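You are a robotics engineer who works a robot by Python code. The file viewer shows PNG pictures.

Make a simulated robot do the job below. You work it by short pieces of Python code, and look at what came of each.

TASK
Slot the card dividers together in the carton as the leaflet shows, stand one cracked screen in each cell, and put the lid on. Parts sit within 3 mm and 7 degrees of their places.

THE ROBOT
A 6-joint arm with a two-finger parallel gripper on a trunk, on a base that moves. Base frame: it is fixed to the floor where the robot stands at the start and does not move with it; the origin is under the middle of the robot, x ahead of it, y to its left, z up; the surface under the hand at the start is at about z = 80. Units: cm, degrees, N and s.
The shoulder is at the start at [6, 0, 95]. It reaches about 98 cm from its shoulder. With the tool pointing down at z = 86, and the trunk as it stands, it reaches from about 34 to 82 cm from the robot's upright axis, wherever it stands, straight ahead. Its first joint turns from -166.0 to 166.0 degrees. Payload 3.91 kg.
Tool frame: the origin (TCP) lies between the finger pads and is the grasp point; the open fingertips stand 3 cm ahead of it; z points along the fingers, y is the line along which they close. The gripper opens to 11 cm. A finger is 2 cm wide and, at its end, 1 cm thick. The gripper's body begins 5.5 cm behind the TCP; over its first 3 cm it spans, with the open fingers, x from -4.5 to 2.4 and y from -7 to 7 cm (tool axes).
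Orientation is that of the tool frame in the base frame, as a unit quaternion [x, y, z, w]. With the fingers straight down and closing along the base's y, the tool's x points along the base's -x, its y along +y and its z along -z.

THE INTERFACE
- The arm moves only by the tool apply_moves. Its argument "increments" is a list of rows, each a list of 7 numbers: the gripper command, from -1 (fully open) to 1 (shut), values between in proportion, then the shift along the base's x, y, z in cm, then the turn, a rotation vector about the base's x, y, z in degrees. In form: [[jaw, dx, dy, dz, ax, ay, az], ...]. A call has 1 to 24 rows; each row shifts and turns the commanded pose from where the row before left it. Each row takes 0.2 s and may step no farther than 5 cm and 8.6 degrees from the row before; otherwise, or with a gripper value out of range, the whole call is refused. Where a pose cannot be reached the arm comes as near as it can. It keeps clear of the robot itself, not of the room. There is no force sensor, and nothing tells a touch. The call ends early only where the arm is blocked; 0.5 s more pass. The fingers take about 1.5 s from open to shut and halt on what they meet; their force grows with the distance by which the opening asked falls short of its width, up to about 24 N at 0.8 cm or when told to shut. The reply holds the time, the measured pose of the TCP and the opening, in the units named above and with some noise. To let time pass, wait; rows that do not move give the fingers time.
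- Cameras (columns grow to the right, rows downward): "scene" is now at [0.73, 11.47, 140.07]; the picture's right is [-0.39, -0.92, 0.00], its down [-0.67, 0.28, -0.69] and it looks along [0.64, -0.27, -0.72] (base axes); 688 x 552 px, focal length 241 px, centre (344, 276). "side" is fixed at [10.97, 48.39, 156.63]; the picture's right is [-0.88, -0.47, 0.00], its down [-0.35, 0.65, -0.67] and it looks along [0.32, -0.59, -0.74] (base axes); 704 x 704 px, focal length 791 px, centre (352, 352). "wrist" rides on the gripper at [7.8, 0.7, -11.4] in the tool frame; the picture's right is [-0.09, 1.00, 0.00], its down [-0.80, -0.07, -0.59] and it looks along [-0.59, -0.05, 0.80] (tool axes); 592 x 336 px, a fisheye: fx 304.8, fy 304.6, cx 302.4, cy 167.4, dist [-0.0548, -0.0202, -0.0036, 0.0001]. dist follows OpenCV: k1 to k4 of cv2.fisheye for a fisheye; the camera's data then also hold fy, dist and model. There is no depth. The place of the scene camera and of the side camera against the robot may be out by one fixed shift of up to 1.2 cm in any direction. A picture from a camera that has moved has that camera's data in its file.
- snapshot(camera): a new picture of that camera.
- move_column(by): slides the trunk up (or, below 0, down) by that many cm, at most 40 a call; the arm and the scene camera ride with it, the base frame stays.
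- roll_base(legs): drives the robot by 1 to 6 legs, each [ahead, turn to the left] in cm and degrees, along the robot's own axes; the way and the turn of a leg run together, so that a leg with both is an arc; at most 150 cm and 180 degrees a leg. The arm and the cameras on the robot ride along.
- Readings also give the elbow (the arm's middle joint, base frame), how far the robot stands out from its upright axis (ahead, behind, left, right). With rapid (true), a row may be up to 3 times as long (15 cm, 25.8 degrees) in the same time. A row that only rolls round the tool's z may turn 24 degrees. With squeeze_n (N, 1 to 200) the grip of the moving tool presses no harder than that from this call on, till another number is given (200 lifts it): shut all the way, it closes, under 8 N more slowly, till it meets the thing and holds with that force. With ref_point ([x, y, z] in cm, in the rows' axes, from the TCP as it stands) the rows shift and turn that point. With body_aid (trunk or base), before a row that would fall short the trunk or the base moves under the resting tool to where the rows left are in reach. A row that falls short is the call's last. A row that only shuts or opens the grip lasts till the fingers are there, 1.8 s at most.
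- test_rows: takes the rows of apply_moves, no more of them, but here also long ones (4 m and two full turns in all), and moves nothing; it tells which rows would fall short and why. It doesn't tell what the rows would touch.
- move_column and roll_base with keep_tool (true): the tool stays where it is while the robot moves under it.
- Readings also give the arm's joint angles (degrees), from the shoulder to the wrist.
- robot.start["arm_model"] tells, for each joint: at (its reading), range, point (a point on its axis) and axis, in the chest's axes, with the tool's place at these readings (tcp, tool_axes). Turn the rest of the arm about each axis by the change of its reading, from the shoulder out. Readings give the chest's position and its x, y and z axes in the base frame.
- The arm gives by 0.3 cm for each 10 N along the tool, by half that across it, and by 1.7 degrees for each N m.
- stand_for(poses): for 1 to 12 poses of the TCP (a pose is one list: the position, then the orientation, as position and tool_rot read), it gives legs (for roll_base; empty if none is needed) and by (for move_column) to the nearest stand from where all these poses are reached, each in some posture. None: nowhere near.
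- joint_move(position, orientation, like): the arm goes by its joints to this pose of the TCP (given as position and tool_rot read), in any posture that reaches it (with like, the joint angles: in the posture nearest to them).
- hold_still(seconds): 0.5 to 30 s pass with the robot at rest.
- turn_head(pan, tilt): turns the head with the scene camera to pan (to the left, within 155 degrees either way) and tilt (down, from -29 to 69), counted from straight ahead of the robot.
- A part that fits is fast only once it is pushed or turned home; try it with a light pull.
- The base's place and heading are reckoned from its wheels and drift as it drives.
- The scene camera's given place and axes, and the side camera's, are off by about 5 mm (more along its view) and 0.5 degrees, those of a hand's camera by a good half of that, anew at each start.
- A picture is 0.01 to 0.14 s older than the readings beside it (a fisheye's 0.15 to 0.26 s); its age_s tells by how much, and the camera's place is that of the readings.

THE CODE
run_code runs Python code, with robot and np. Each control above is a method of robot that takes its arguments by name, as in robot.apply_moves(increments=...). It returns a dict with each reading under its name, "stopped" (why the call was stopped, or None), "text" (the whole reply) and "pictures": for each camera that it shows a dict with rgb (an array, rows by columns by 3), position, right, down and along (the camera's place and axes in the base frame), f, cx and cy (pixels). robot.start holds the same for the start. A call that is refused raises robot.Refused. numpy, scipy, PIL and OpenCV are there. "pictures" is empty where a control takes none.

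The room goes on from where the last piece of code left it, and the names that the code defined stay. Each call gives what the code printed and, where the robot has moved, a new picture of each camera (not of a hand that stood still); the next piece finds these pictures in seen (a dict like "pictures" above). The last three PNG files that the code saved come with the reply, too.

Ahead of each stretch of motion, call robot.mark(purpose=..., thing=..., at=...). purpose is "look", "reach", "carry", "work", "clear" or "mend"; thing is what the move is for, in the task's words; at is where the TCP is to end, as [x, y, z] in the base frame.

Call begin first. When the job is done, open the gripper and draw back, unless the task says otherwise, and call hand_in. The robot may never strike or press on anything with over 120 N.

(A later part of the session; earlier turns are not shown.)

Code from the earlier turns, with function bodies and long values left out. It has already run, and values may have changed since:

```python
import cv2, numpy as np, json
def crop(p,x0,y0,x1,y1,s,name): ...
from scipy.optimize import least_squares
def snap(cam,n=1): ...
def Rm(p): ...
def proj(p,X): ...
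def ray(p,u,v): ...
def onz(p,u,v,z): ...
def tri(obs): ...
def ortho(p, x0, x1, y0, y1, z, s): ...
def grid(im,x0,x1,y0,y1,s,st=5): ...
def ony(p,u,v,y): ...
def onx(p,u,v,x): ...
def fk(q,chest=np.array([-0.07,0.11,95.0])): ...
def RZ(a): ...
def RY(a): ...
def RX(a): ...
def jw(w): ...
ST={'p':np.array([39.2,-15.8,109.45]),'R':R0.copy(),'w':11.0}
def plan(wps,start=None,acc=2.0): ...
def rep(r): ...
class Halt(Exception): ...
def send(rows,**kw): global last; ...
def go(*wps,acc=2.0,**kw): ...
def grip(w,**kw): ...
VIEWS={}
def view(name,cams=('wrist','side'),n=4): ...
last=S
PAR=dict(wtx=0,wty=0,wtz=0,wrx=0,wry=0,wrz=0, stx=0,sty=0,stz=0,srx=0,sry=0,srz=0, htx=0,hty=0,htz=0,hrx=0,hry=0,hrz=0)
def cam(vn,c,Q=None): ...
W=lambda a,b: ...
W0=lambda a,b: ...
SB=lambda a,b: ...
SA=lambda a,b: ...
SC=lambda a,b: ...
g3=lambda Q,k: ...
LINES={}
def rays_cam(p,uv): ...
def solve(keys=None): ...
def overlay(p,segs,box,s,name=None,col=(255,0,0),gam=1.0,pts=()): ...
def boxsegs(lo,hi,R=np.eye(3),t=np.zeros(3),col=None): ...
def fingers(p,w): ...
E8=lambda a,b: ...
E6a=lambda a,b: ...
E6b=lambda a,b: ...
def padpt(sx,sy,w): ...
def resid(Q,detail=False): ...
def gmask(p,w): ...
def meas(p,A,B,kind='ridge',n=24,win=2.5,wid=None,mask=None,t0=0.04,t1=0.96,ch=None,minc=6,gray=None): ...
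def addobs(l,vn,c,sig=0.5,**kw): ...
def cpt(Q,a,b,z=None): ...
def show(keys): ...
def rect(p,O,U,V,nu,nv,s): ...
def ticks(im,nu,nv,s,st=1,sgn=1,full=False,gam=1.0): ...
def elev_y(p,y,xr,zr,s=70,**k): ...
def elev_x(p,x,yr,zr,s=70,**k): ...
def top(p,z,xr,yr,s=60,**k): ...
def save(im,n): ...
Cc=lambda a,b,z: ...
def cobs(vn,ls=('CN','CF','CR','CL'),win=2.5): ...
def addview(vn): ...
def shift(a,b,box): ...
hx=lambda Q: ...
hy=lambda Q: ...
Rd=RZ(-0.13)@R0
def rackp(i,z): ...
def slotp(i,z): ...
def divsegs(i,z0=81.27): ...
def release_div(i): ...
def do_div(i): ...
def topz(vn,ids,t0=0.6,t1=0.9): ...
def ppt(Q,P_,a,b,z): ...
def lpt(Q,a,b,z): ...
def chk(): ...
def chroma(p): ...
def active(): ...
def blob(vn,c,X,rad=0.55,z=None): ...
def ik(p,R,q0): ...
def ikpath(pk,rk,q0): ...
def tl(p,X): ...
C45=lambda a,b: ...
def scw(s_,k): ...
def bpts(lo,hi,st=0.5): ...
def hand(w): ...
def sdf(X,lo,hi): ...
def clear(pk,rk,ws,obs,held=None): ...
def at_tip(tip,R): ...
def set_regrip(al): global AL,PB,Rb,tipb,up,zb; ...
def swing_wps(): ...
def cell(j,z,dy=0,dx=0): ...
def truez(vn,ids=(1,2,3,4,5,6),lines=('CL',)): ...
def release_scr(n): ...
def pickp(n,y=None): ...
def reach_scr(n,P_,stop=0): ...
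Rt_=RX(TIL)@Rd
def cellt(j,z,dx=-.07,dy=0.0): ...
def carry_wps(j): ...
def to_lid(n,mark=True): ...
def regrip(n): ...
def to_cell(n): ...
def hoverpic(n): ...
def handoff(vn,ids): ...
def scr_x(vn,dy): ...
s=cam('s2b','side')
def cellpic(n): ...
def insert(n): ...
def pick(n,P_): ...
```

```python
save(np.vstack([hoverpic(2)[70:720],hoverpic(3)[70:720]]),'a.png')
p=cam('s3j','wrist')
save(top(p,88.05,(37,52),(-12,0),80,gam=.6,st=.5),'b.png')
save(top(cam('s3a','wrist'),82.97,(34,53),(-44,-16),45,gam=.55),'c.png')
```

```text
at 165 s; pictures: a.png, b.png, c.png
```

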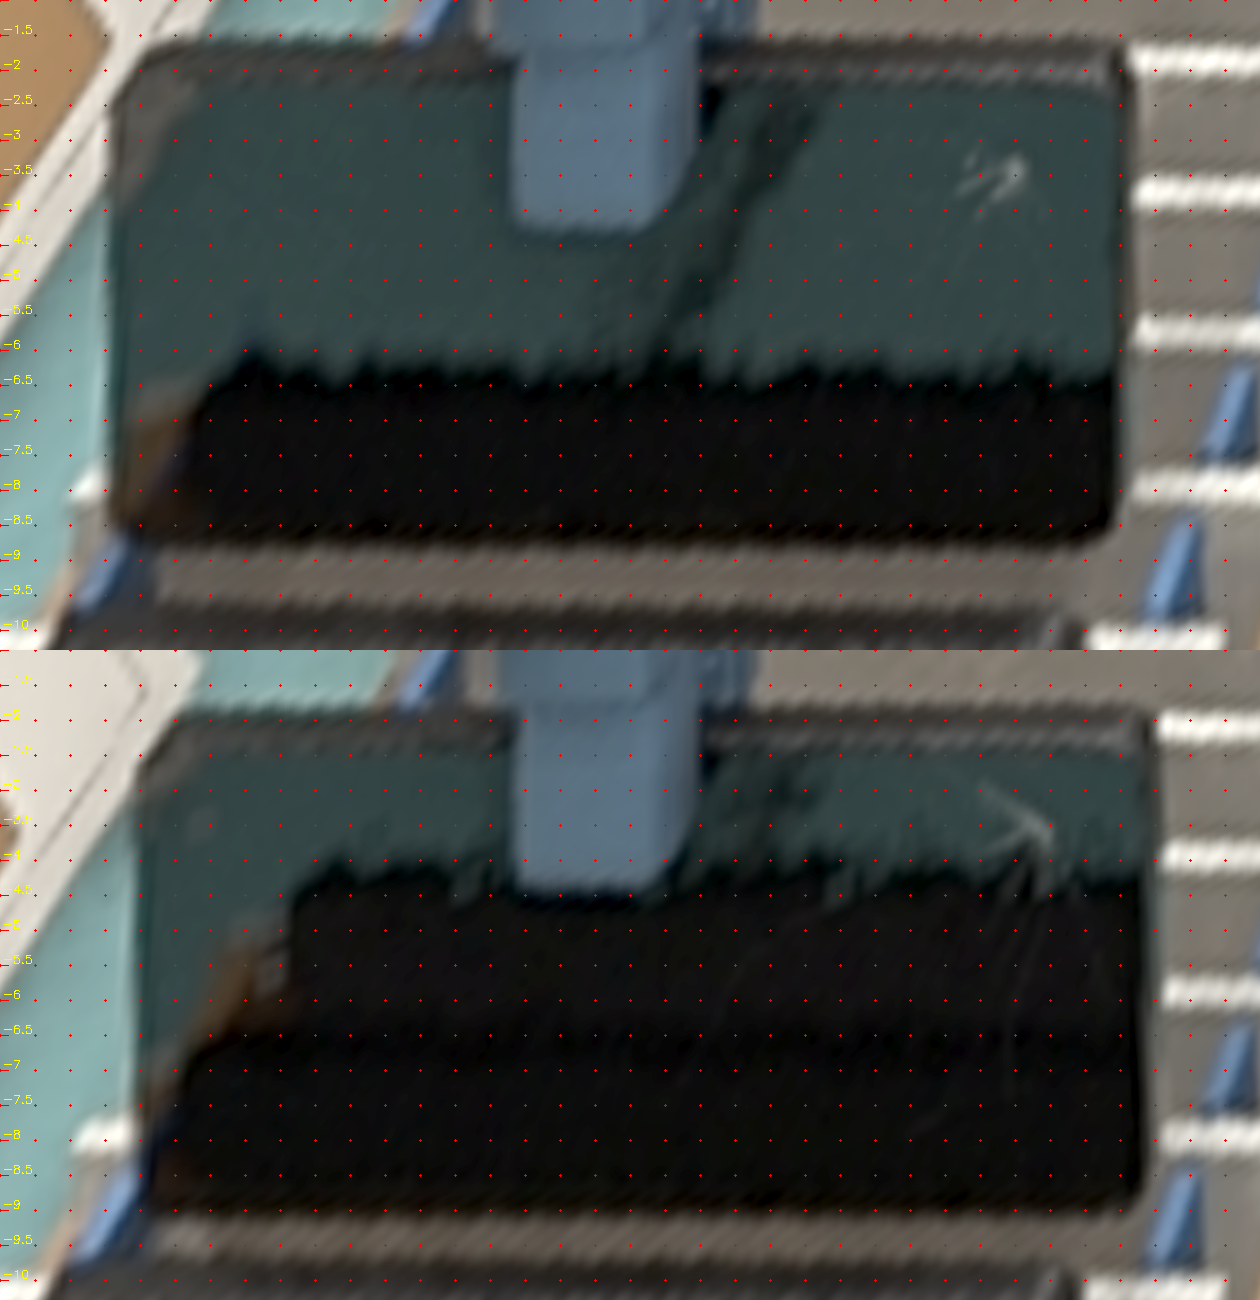

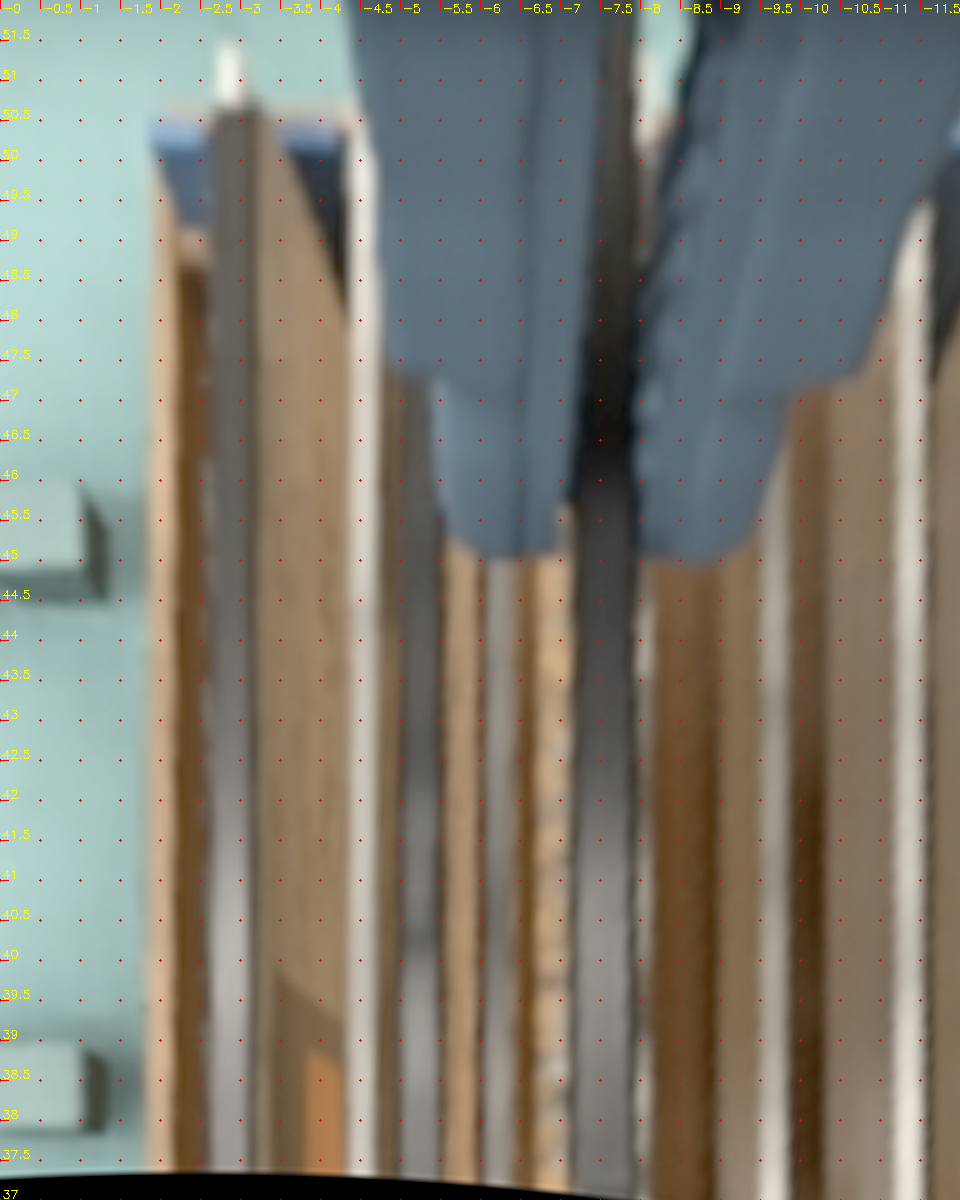

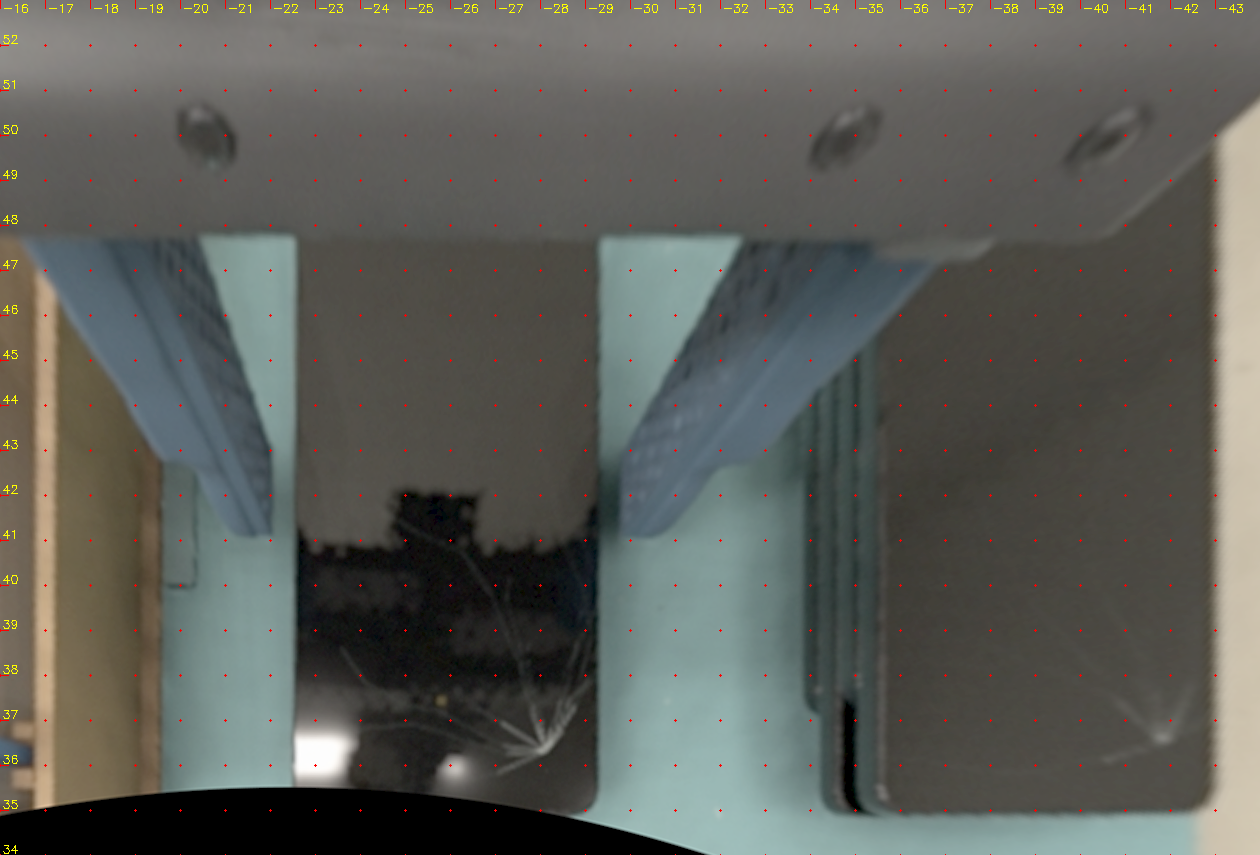

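```python
def insert(n):
    vn='s%dj'%n; o,k=handoff(vn,range(1,min(9,10-n)+1)); xc,det=scr_x(vn,o[0]); xc=det[0][0]-7.2
    ex=xc-(43.68+(6.3-1.8*(n-1))*0.002); print('hand off',o,k,'screen centre',round(xc,2),det,'ex',round(ex,2))
    assert abs(ex)<0.7 and abs(o[0])<0.3 and det[0][1]<0.08 and abs(det[0][0]-det[1][0]-14.41)<0.35
    dx=-.07-ex; dy=-0.5*o[0]
    go(dict(p=cellt(n,95.75,dx,dy),v=0.5,r=.1),dict(p=cellt(n,95.0,dx,dy),v=0.7,r=.1),dict(p=cellt(n,91.6,dx,dy),v=1.5,r=.1),dict(p=cellt(n,89.97,dx,dy),v=0.6))
    vn='s%dk'%n; view(vn,n=3); addview(vn); o,k=handoff(vn,range(1,min(9,10-n)+1)); print('final off',o,k)
    assert o[1]<0.4
insert(3)
release_scr(3); view('s3l',n=3); addview('s3l')
def strip(vn,y0,y1,s=110): return top(cam(vn,'wrist'),88.05,(41,43.5),(y0,y1),s,gam=.6,st=.5)
save(np.vstack([strip(k,-11,-1) for k in ('s3k','s3l')]),'a.png')
save(np.vstack([top(cam(k,'side'),88.05,(36,40),(-9,0),110,gam=.6,st=.5) for k in ('s2b','s2k','s3a')]),'b.png')
# timing of the wide opening on the last retreat
stt=dict(p=cellt(2,89.97),R=Rt_,w=.93); p0=stt['p']; P_=pickp(3)
rows,e,pk,rk=plan([dict(p=p0+Rt_[:,2]*-1.4,v=1.2,r=.2),dict(p=[p0[0],p0[1],93.4],v=2.5,r=1.4),dict(p=[P_[0],P_[1],93.0],R=Rd,w=7.8,r=2.0),dict(p=P_+[0,0,1.3],v=2.2,r=.1),dict(p=P_,v=0.9)],start=stt)
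print(np.c_[pk[1:7],[5.5*(1-r[0]) for r in rows[:6]]])
```

```text
hand off [ 0.1  -0.23] 7 screen centre 43.49 [(50.69, 0.03, 12), (36.49, 0.14, 12)] ex -0.2
t 167.1 pos [44.01, -7.38, 89.99] err [0.17 0.04 0.02] rot err [ 0.26 -0.23 -0.1 ] w 0.56 q [12.1, 8.9, 0.0, 125.9, 2.8, 45.5, -14.0] chz 95.03  
final off [0.01 0.09] 8
t 167.7 pos [43.82, -7.38, 89.69] err [-0.02  0.04 -0.28] rot err [ 0.26 -0.23 -0.1 ] w 0.95 q [12.1, 9.1, 0.0, 126.3, 2.9, 44.8, -14.0] chz 94.99  
[[ 43.65  -5.6   90.88   0.93]
 [ 43.65  -5.6   92.31   0.93]
 [ 43.51  -7.58  93.36   0.93]
 [ 43.22 -11.8   93.28   7.8 ]
 [ 42.91 -16.34  93.19   7.8 ]
 [ 42.6  -20.88  93.1    7.8 ]]
at 168 s; pictures: scene, wrist, side, a.png, b.png
```

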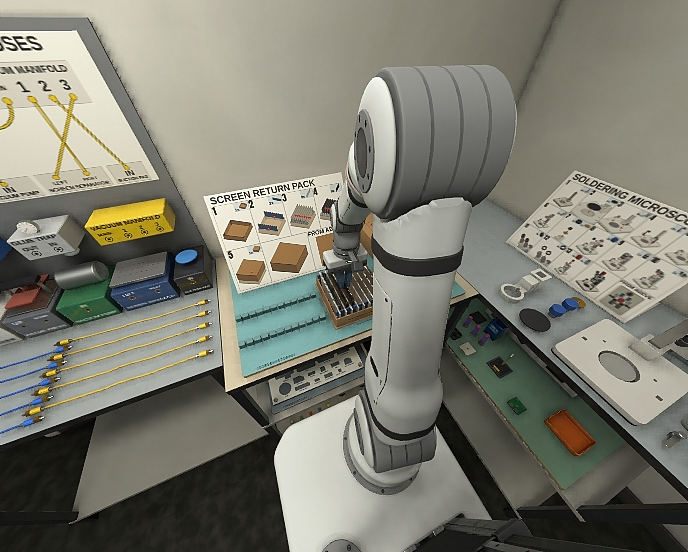

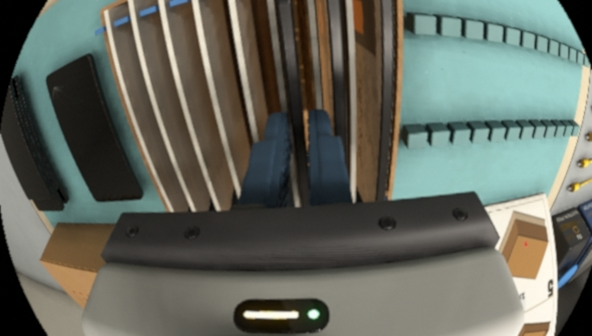

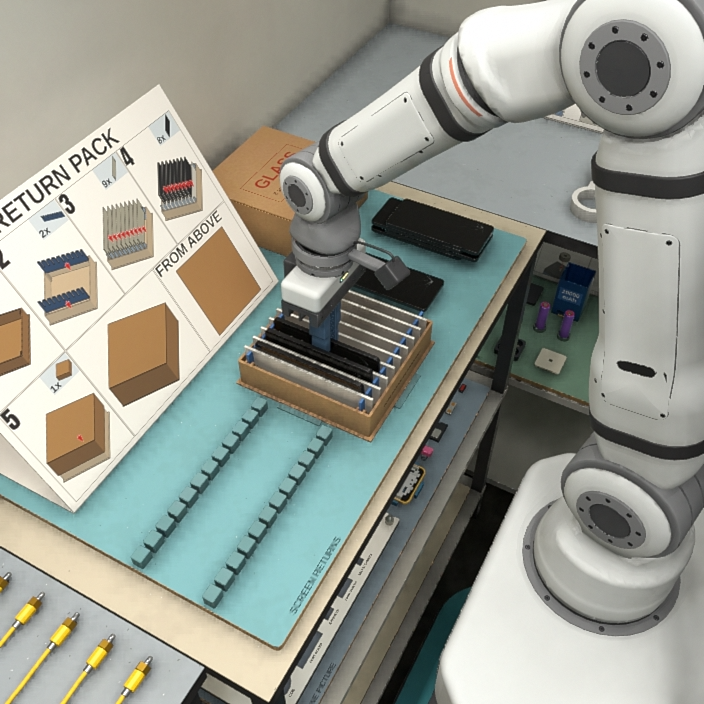

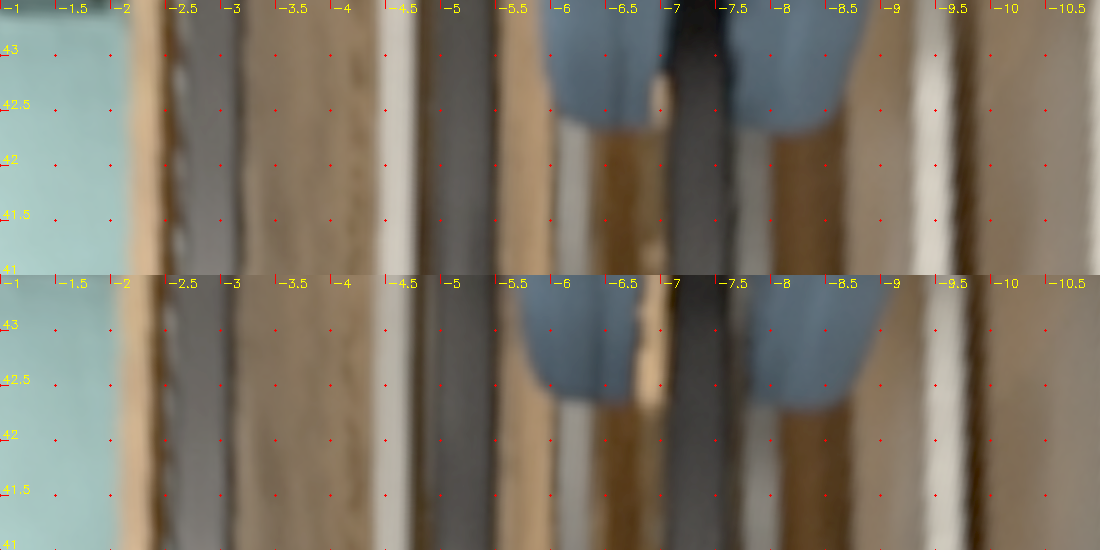

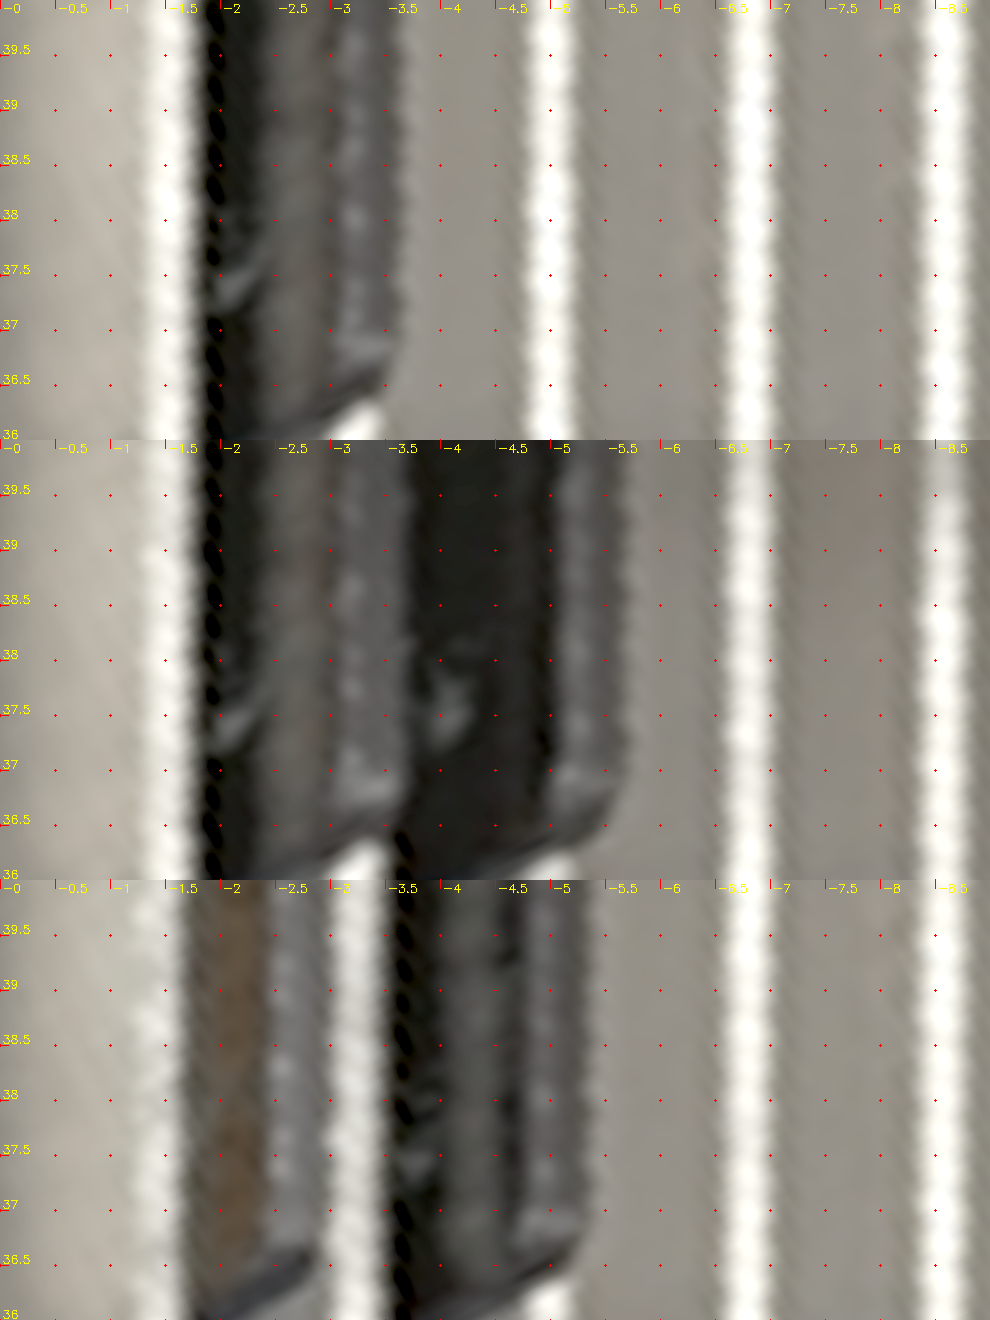

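```python
view('s3m',n=4); addview('s3m')
save(np.vstack([top(cam(k,'wrist'),88.05,(38,43.5),(-11,-1),110,gam=.6,st=.5) for k in ('s3l','s3m')]),'a.png')
print(handoff('s3m',range(1,8)))
save(np.vstack([top(cam(k,'side'),88.05,(36,40),(-9,0),110,gam=.6,st=.5) for k in ('s3k','s3l','s3m')]),'b.png')
```

```text
(array([ 0.04, -0.26]), 5)
at 168 s; pictures: a.png, b.png
```

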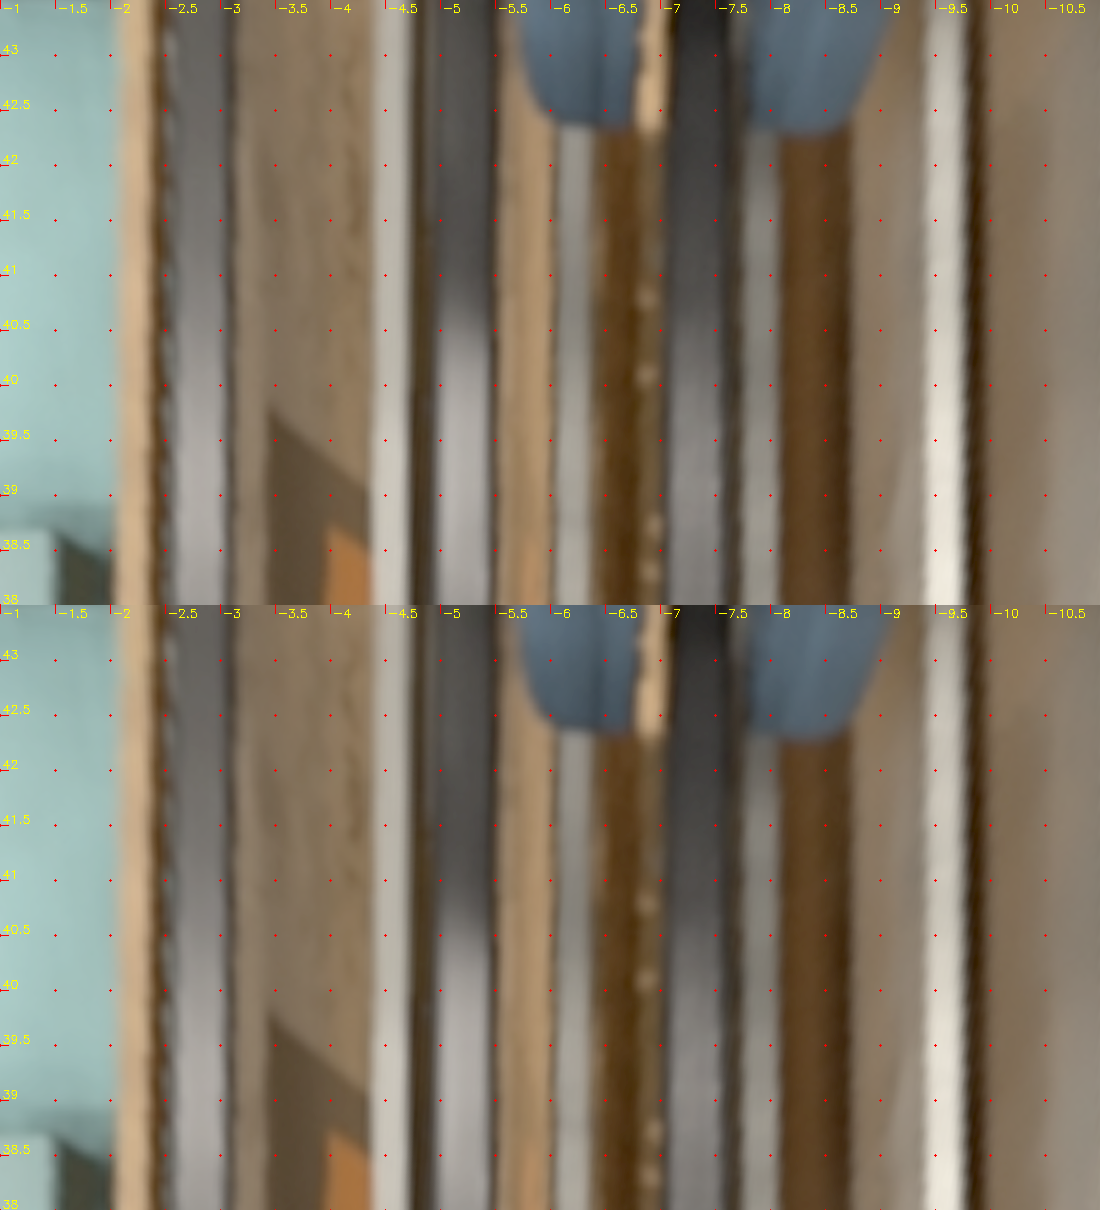

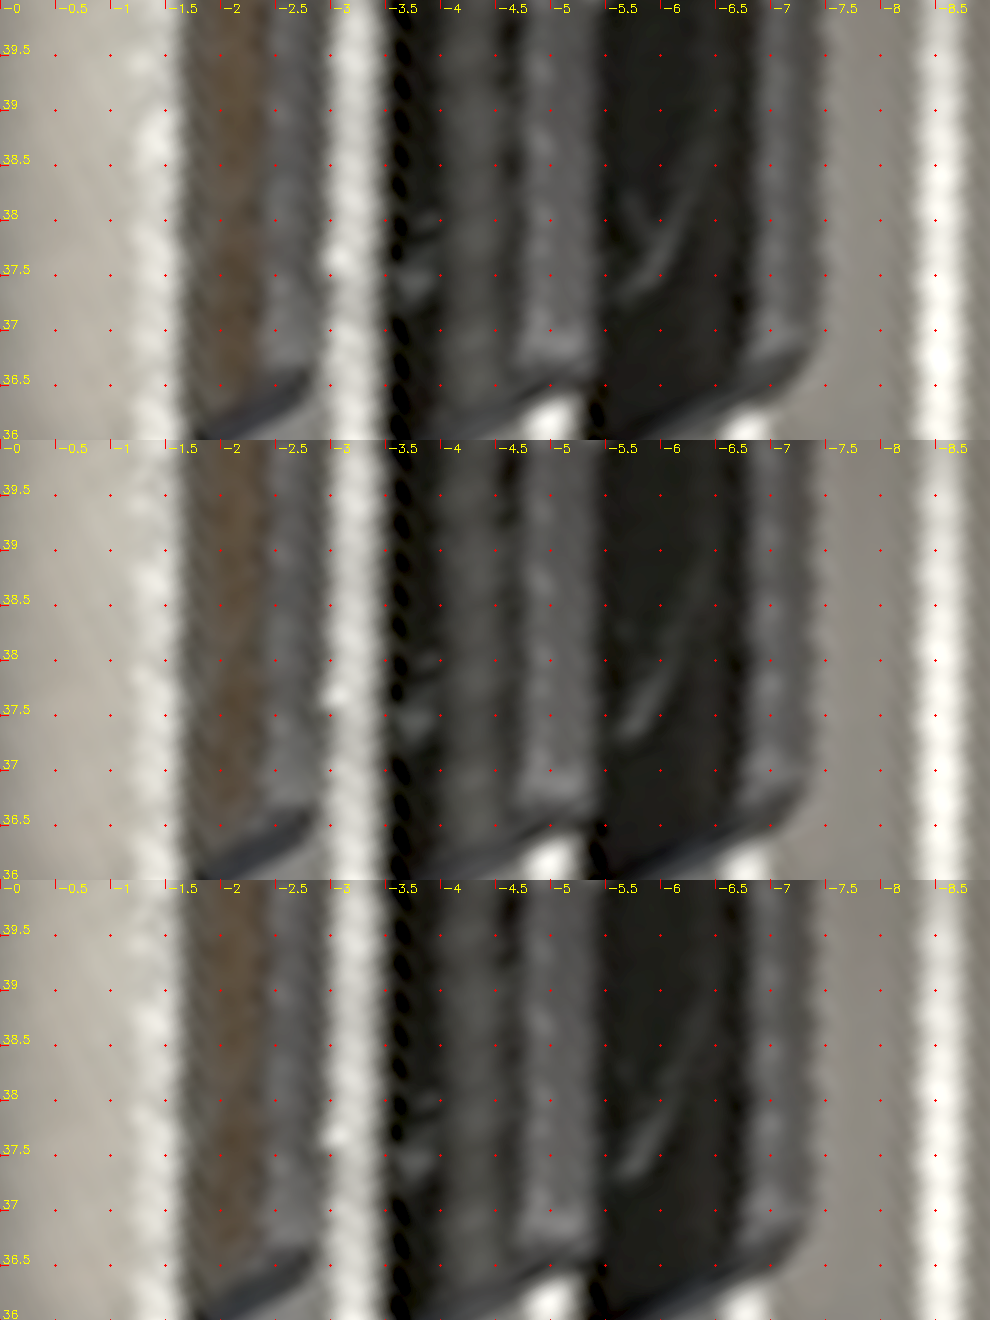

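```python
p0=ST['p'].copy()
b1=cell(1,81.25); Rl=RX(-5.0)@Rd
g1=b1-Rl[:,2]*9.05
robot.mark(purpose='mend',thing='cracked screen 1: leans, set it upright',at=g1.tolist())
go(dict(p=p0-Rt_[:,2]*1.8,v=0.8,r=.1),dict(p=p0-Rt_[:,2]*2.6,v=1.2,r=.5),dict(p=g1-Rl[:,2]*2.2,R=Rl,v=2,r=.5),dict(p=g1-Rl[:,2]*1.3,w=1.3,v=1.0))
view('m1',n=4); addview('m1')
print(handoff('m1',range(1,7)),g1)
save(top(cam('m1','wrist'),88.05,(37.5,44.5),(-10,0.5),120,gam=.6,st=.5),'a.png')
```

```text
t 169.7 pos [43.91, -2.62, 91.36] err [ 0.18 -0.02 -0.2 ] rot err [ 0.19  0.12 -0.1 ] w 1.28 q [1.3, 6.5, 0.0, 126.6, -6.6, 47.1, 3.4] chz 95.0  
(array([ 0.08, -0.2 ]), 2) [43.73 -2.71 90.27]
at 170 s; pictures: scene, wrist, side, a.png
```

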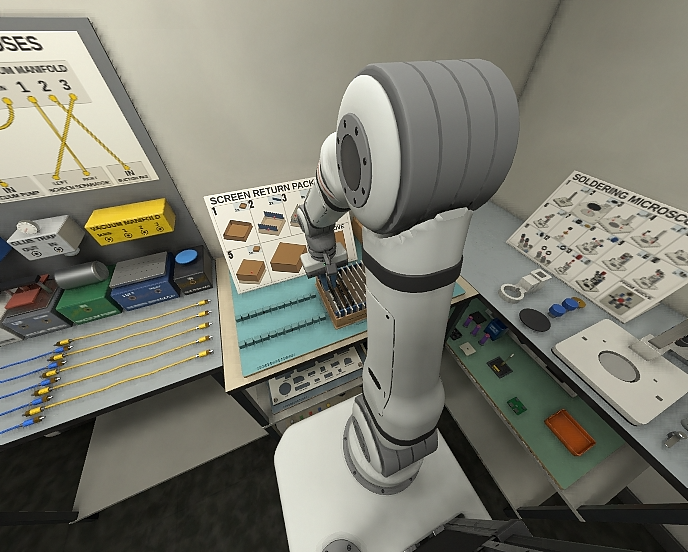

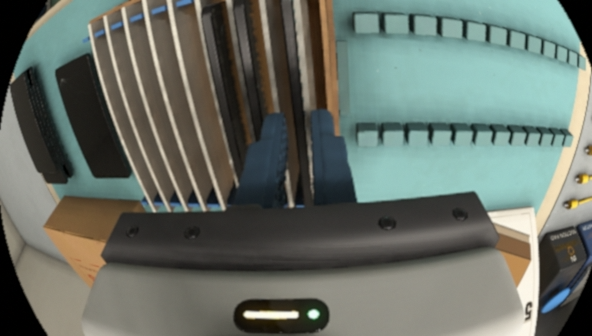

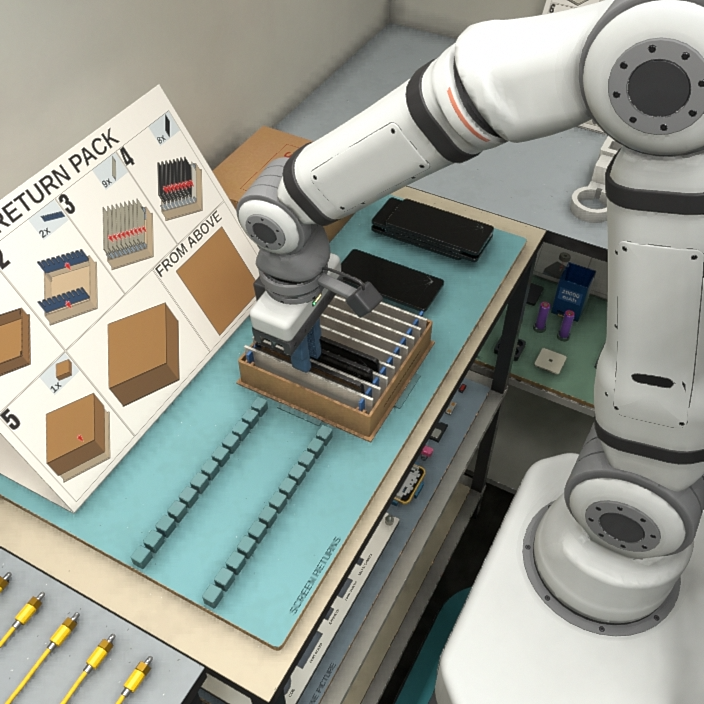

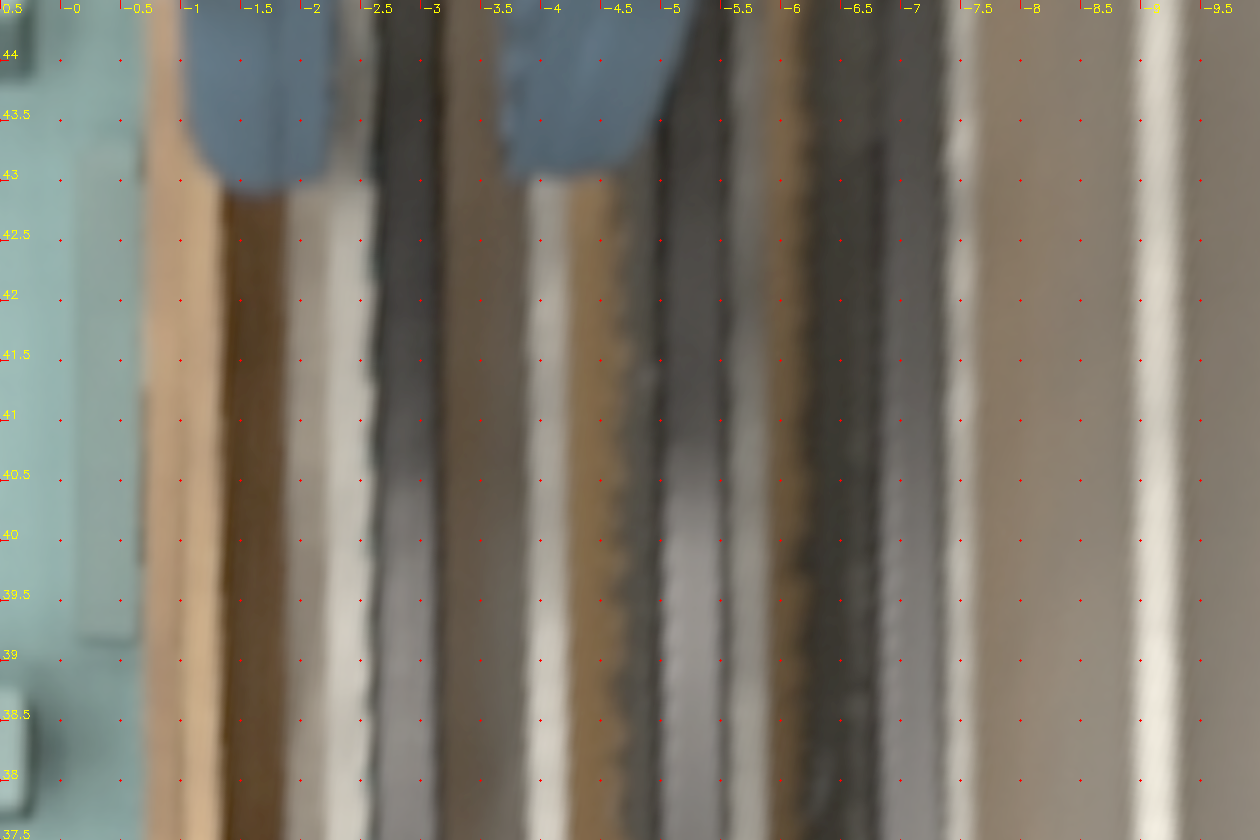

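```python
go(dict(p=g1,v=0.7))
grip(0,squeeze_n=10); assert 0.45<last['width']<0.8
Rl2=RX(-1.0)@Rd; g2=b1-Rl2[:,2]*9.08
go(dict(p=g2,R=Rl2,v=0.25))
view('m2',n=3); addview('m2')
robot.mark(purpose='clear',thing='cracked screen 1',at=(g2-Rl2[:,2]*2).tolist())
grip(1.0)
view('m3',n=3); addview('m3')
go(dict(p=g2-Rl2[:,2]*2.0,v=0.7))
view('m4',n=3); addview('m4')
save(np.vstack([top(cam(k,'wrist'),88.05,(40.5,43.5),(-10,0.5),120,gam=.6,st=.5) for k in ('m2','m3','m4')]),'a.png')
print([handoff(k,range(1,7)) for k in ('m2','m3','m4')])
```

```text
t 170.5 pos [43.77, -2.76, 89.97] err [ 0.04 -0.05 -0.3 ] rot err [ 0.19  0.12 -0.1 ] w 1.28 q [1.5, 7.8, 0.0, 127.4, -6.8, 45.0, 3.6] chz 95.01  
t 171.5 pos [43.77, -2.76, 89.96] err [ 0.04 -0.05 -0.31] rot err [0.07 0.24 0.01] w 0.58 q [1.5, 7.8, 0.0, 127.4, -6.9, 45.0, 3.6] chz 95.01  
t 172.4 pos [43.8, -3.34, 89.99] err [ 0.07 -0.   -0.34] rot err [-0.03  0.   -0.1 ] w 0.6 q [4.6, 7.8, 0.0, 127.3, -1.4, 44.9, -3.3] chz 95.0  
t 173.2 pos [43.81, -3.32, 89.97] err [ 0.08  0.02 -0.36] rot err [-0.15  0.   -0.1 ] w 0.97 q [4.5, 7.8, 0.0, 127.3, -1.5, 44.8, -3.2] chz 95.0  
t 174.2 pos [43.86, -3.48, 92.07] err [ 0.13 -0.18 -0.26] rot err [-0.15  0.   -0.1 ] w 0.97 q [4.5, 5.8, 0.0, 125.9, -1.4, 48.3, -3.3] chz 95.0  
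[(array([ 0.05, -0.21]), 4), (array([-0.02, -0.32]), 7), (array([-0.04, -0.39]), 7)]
at 174 s; pictures: scene, wrist, side, a.png
```

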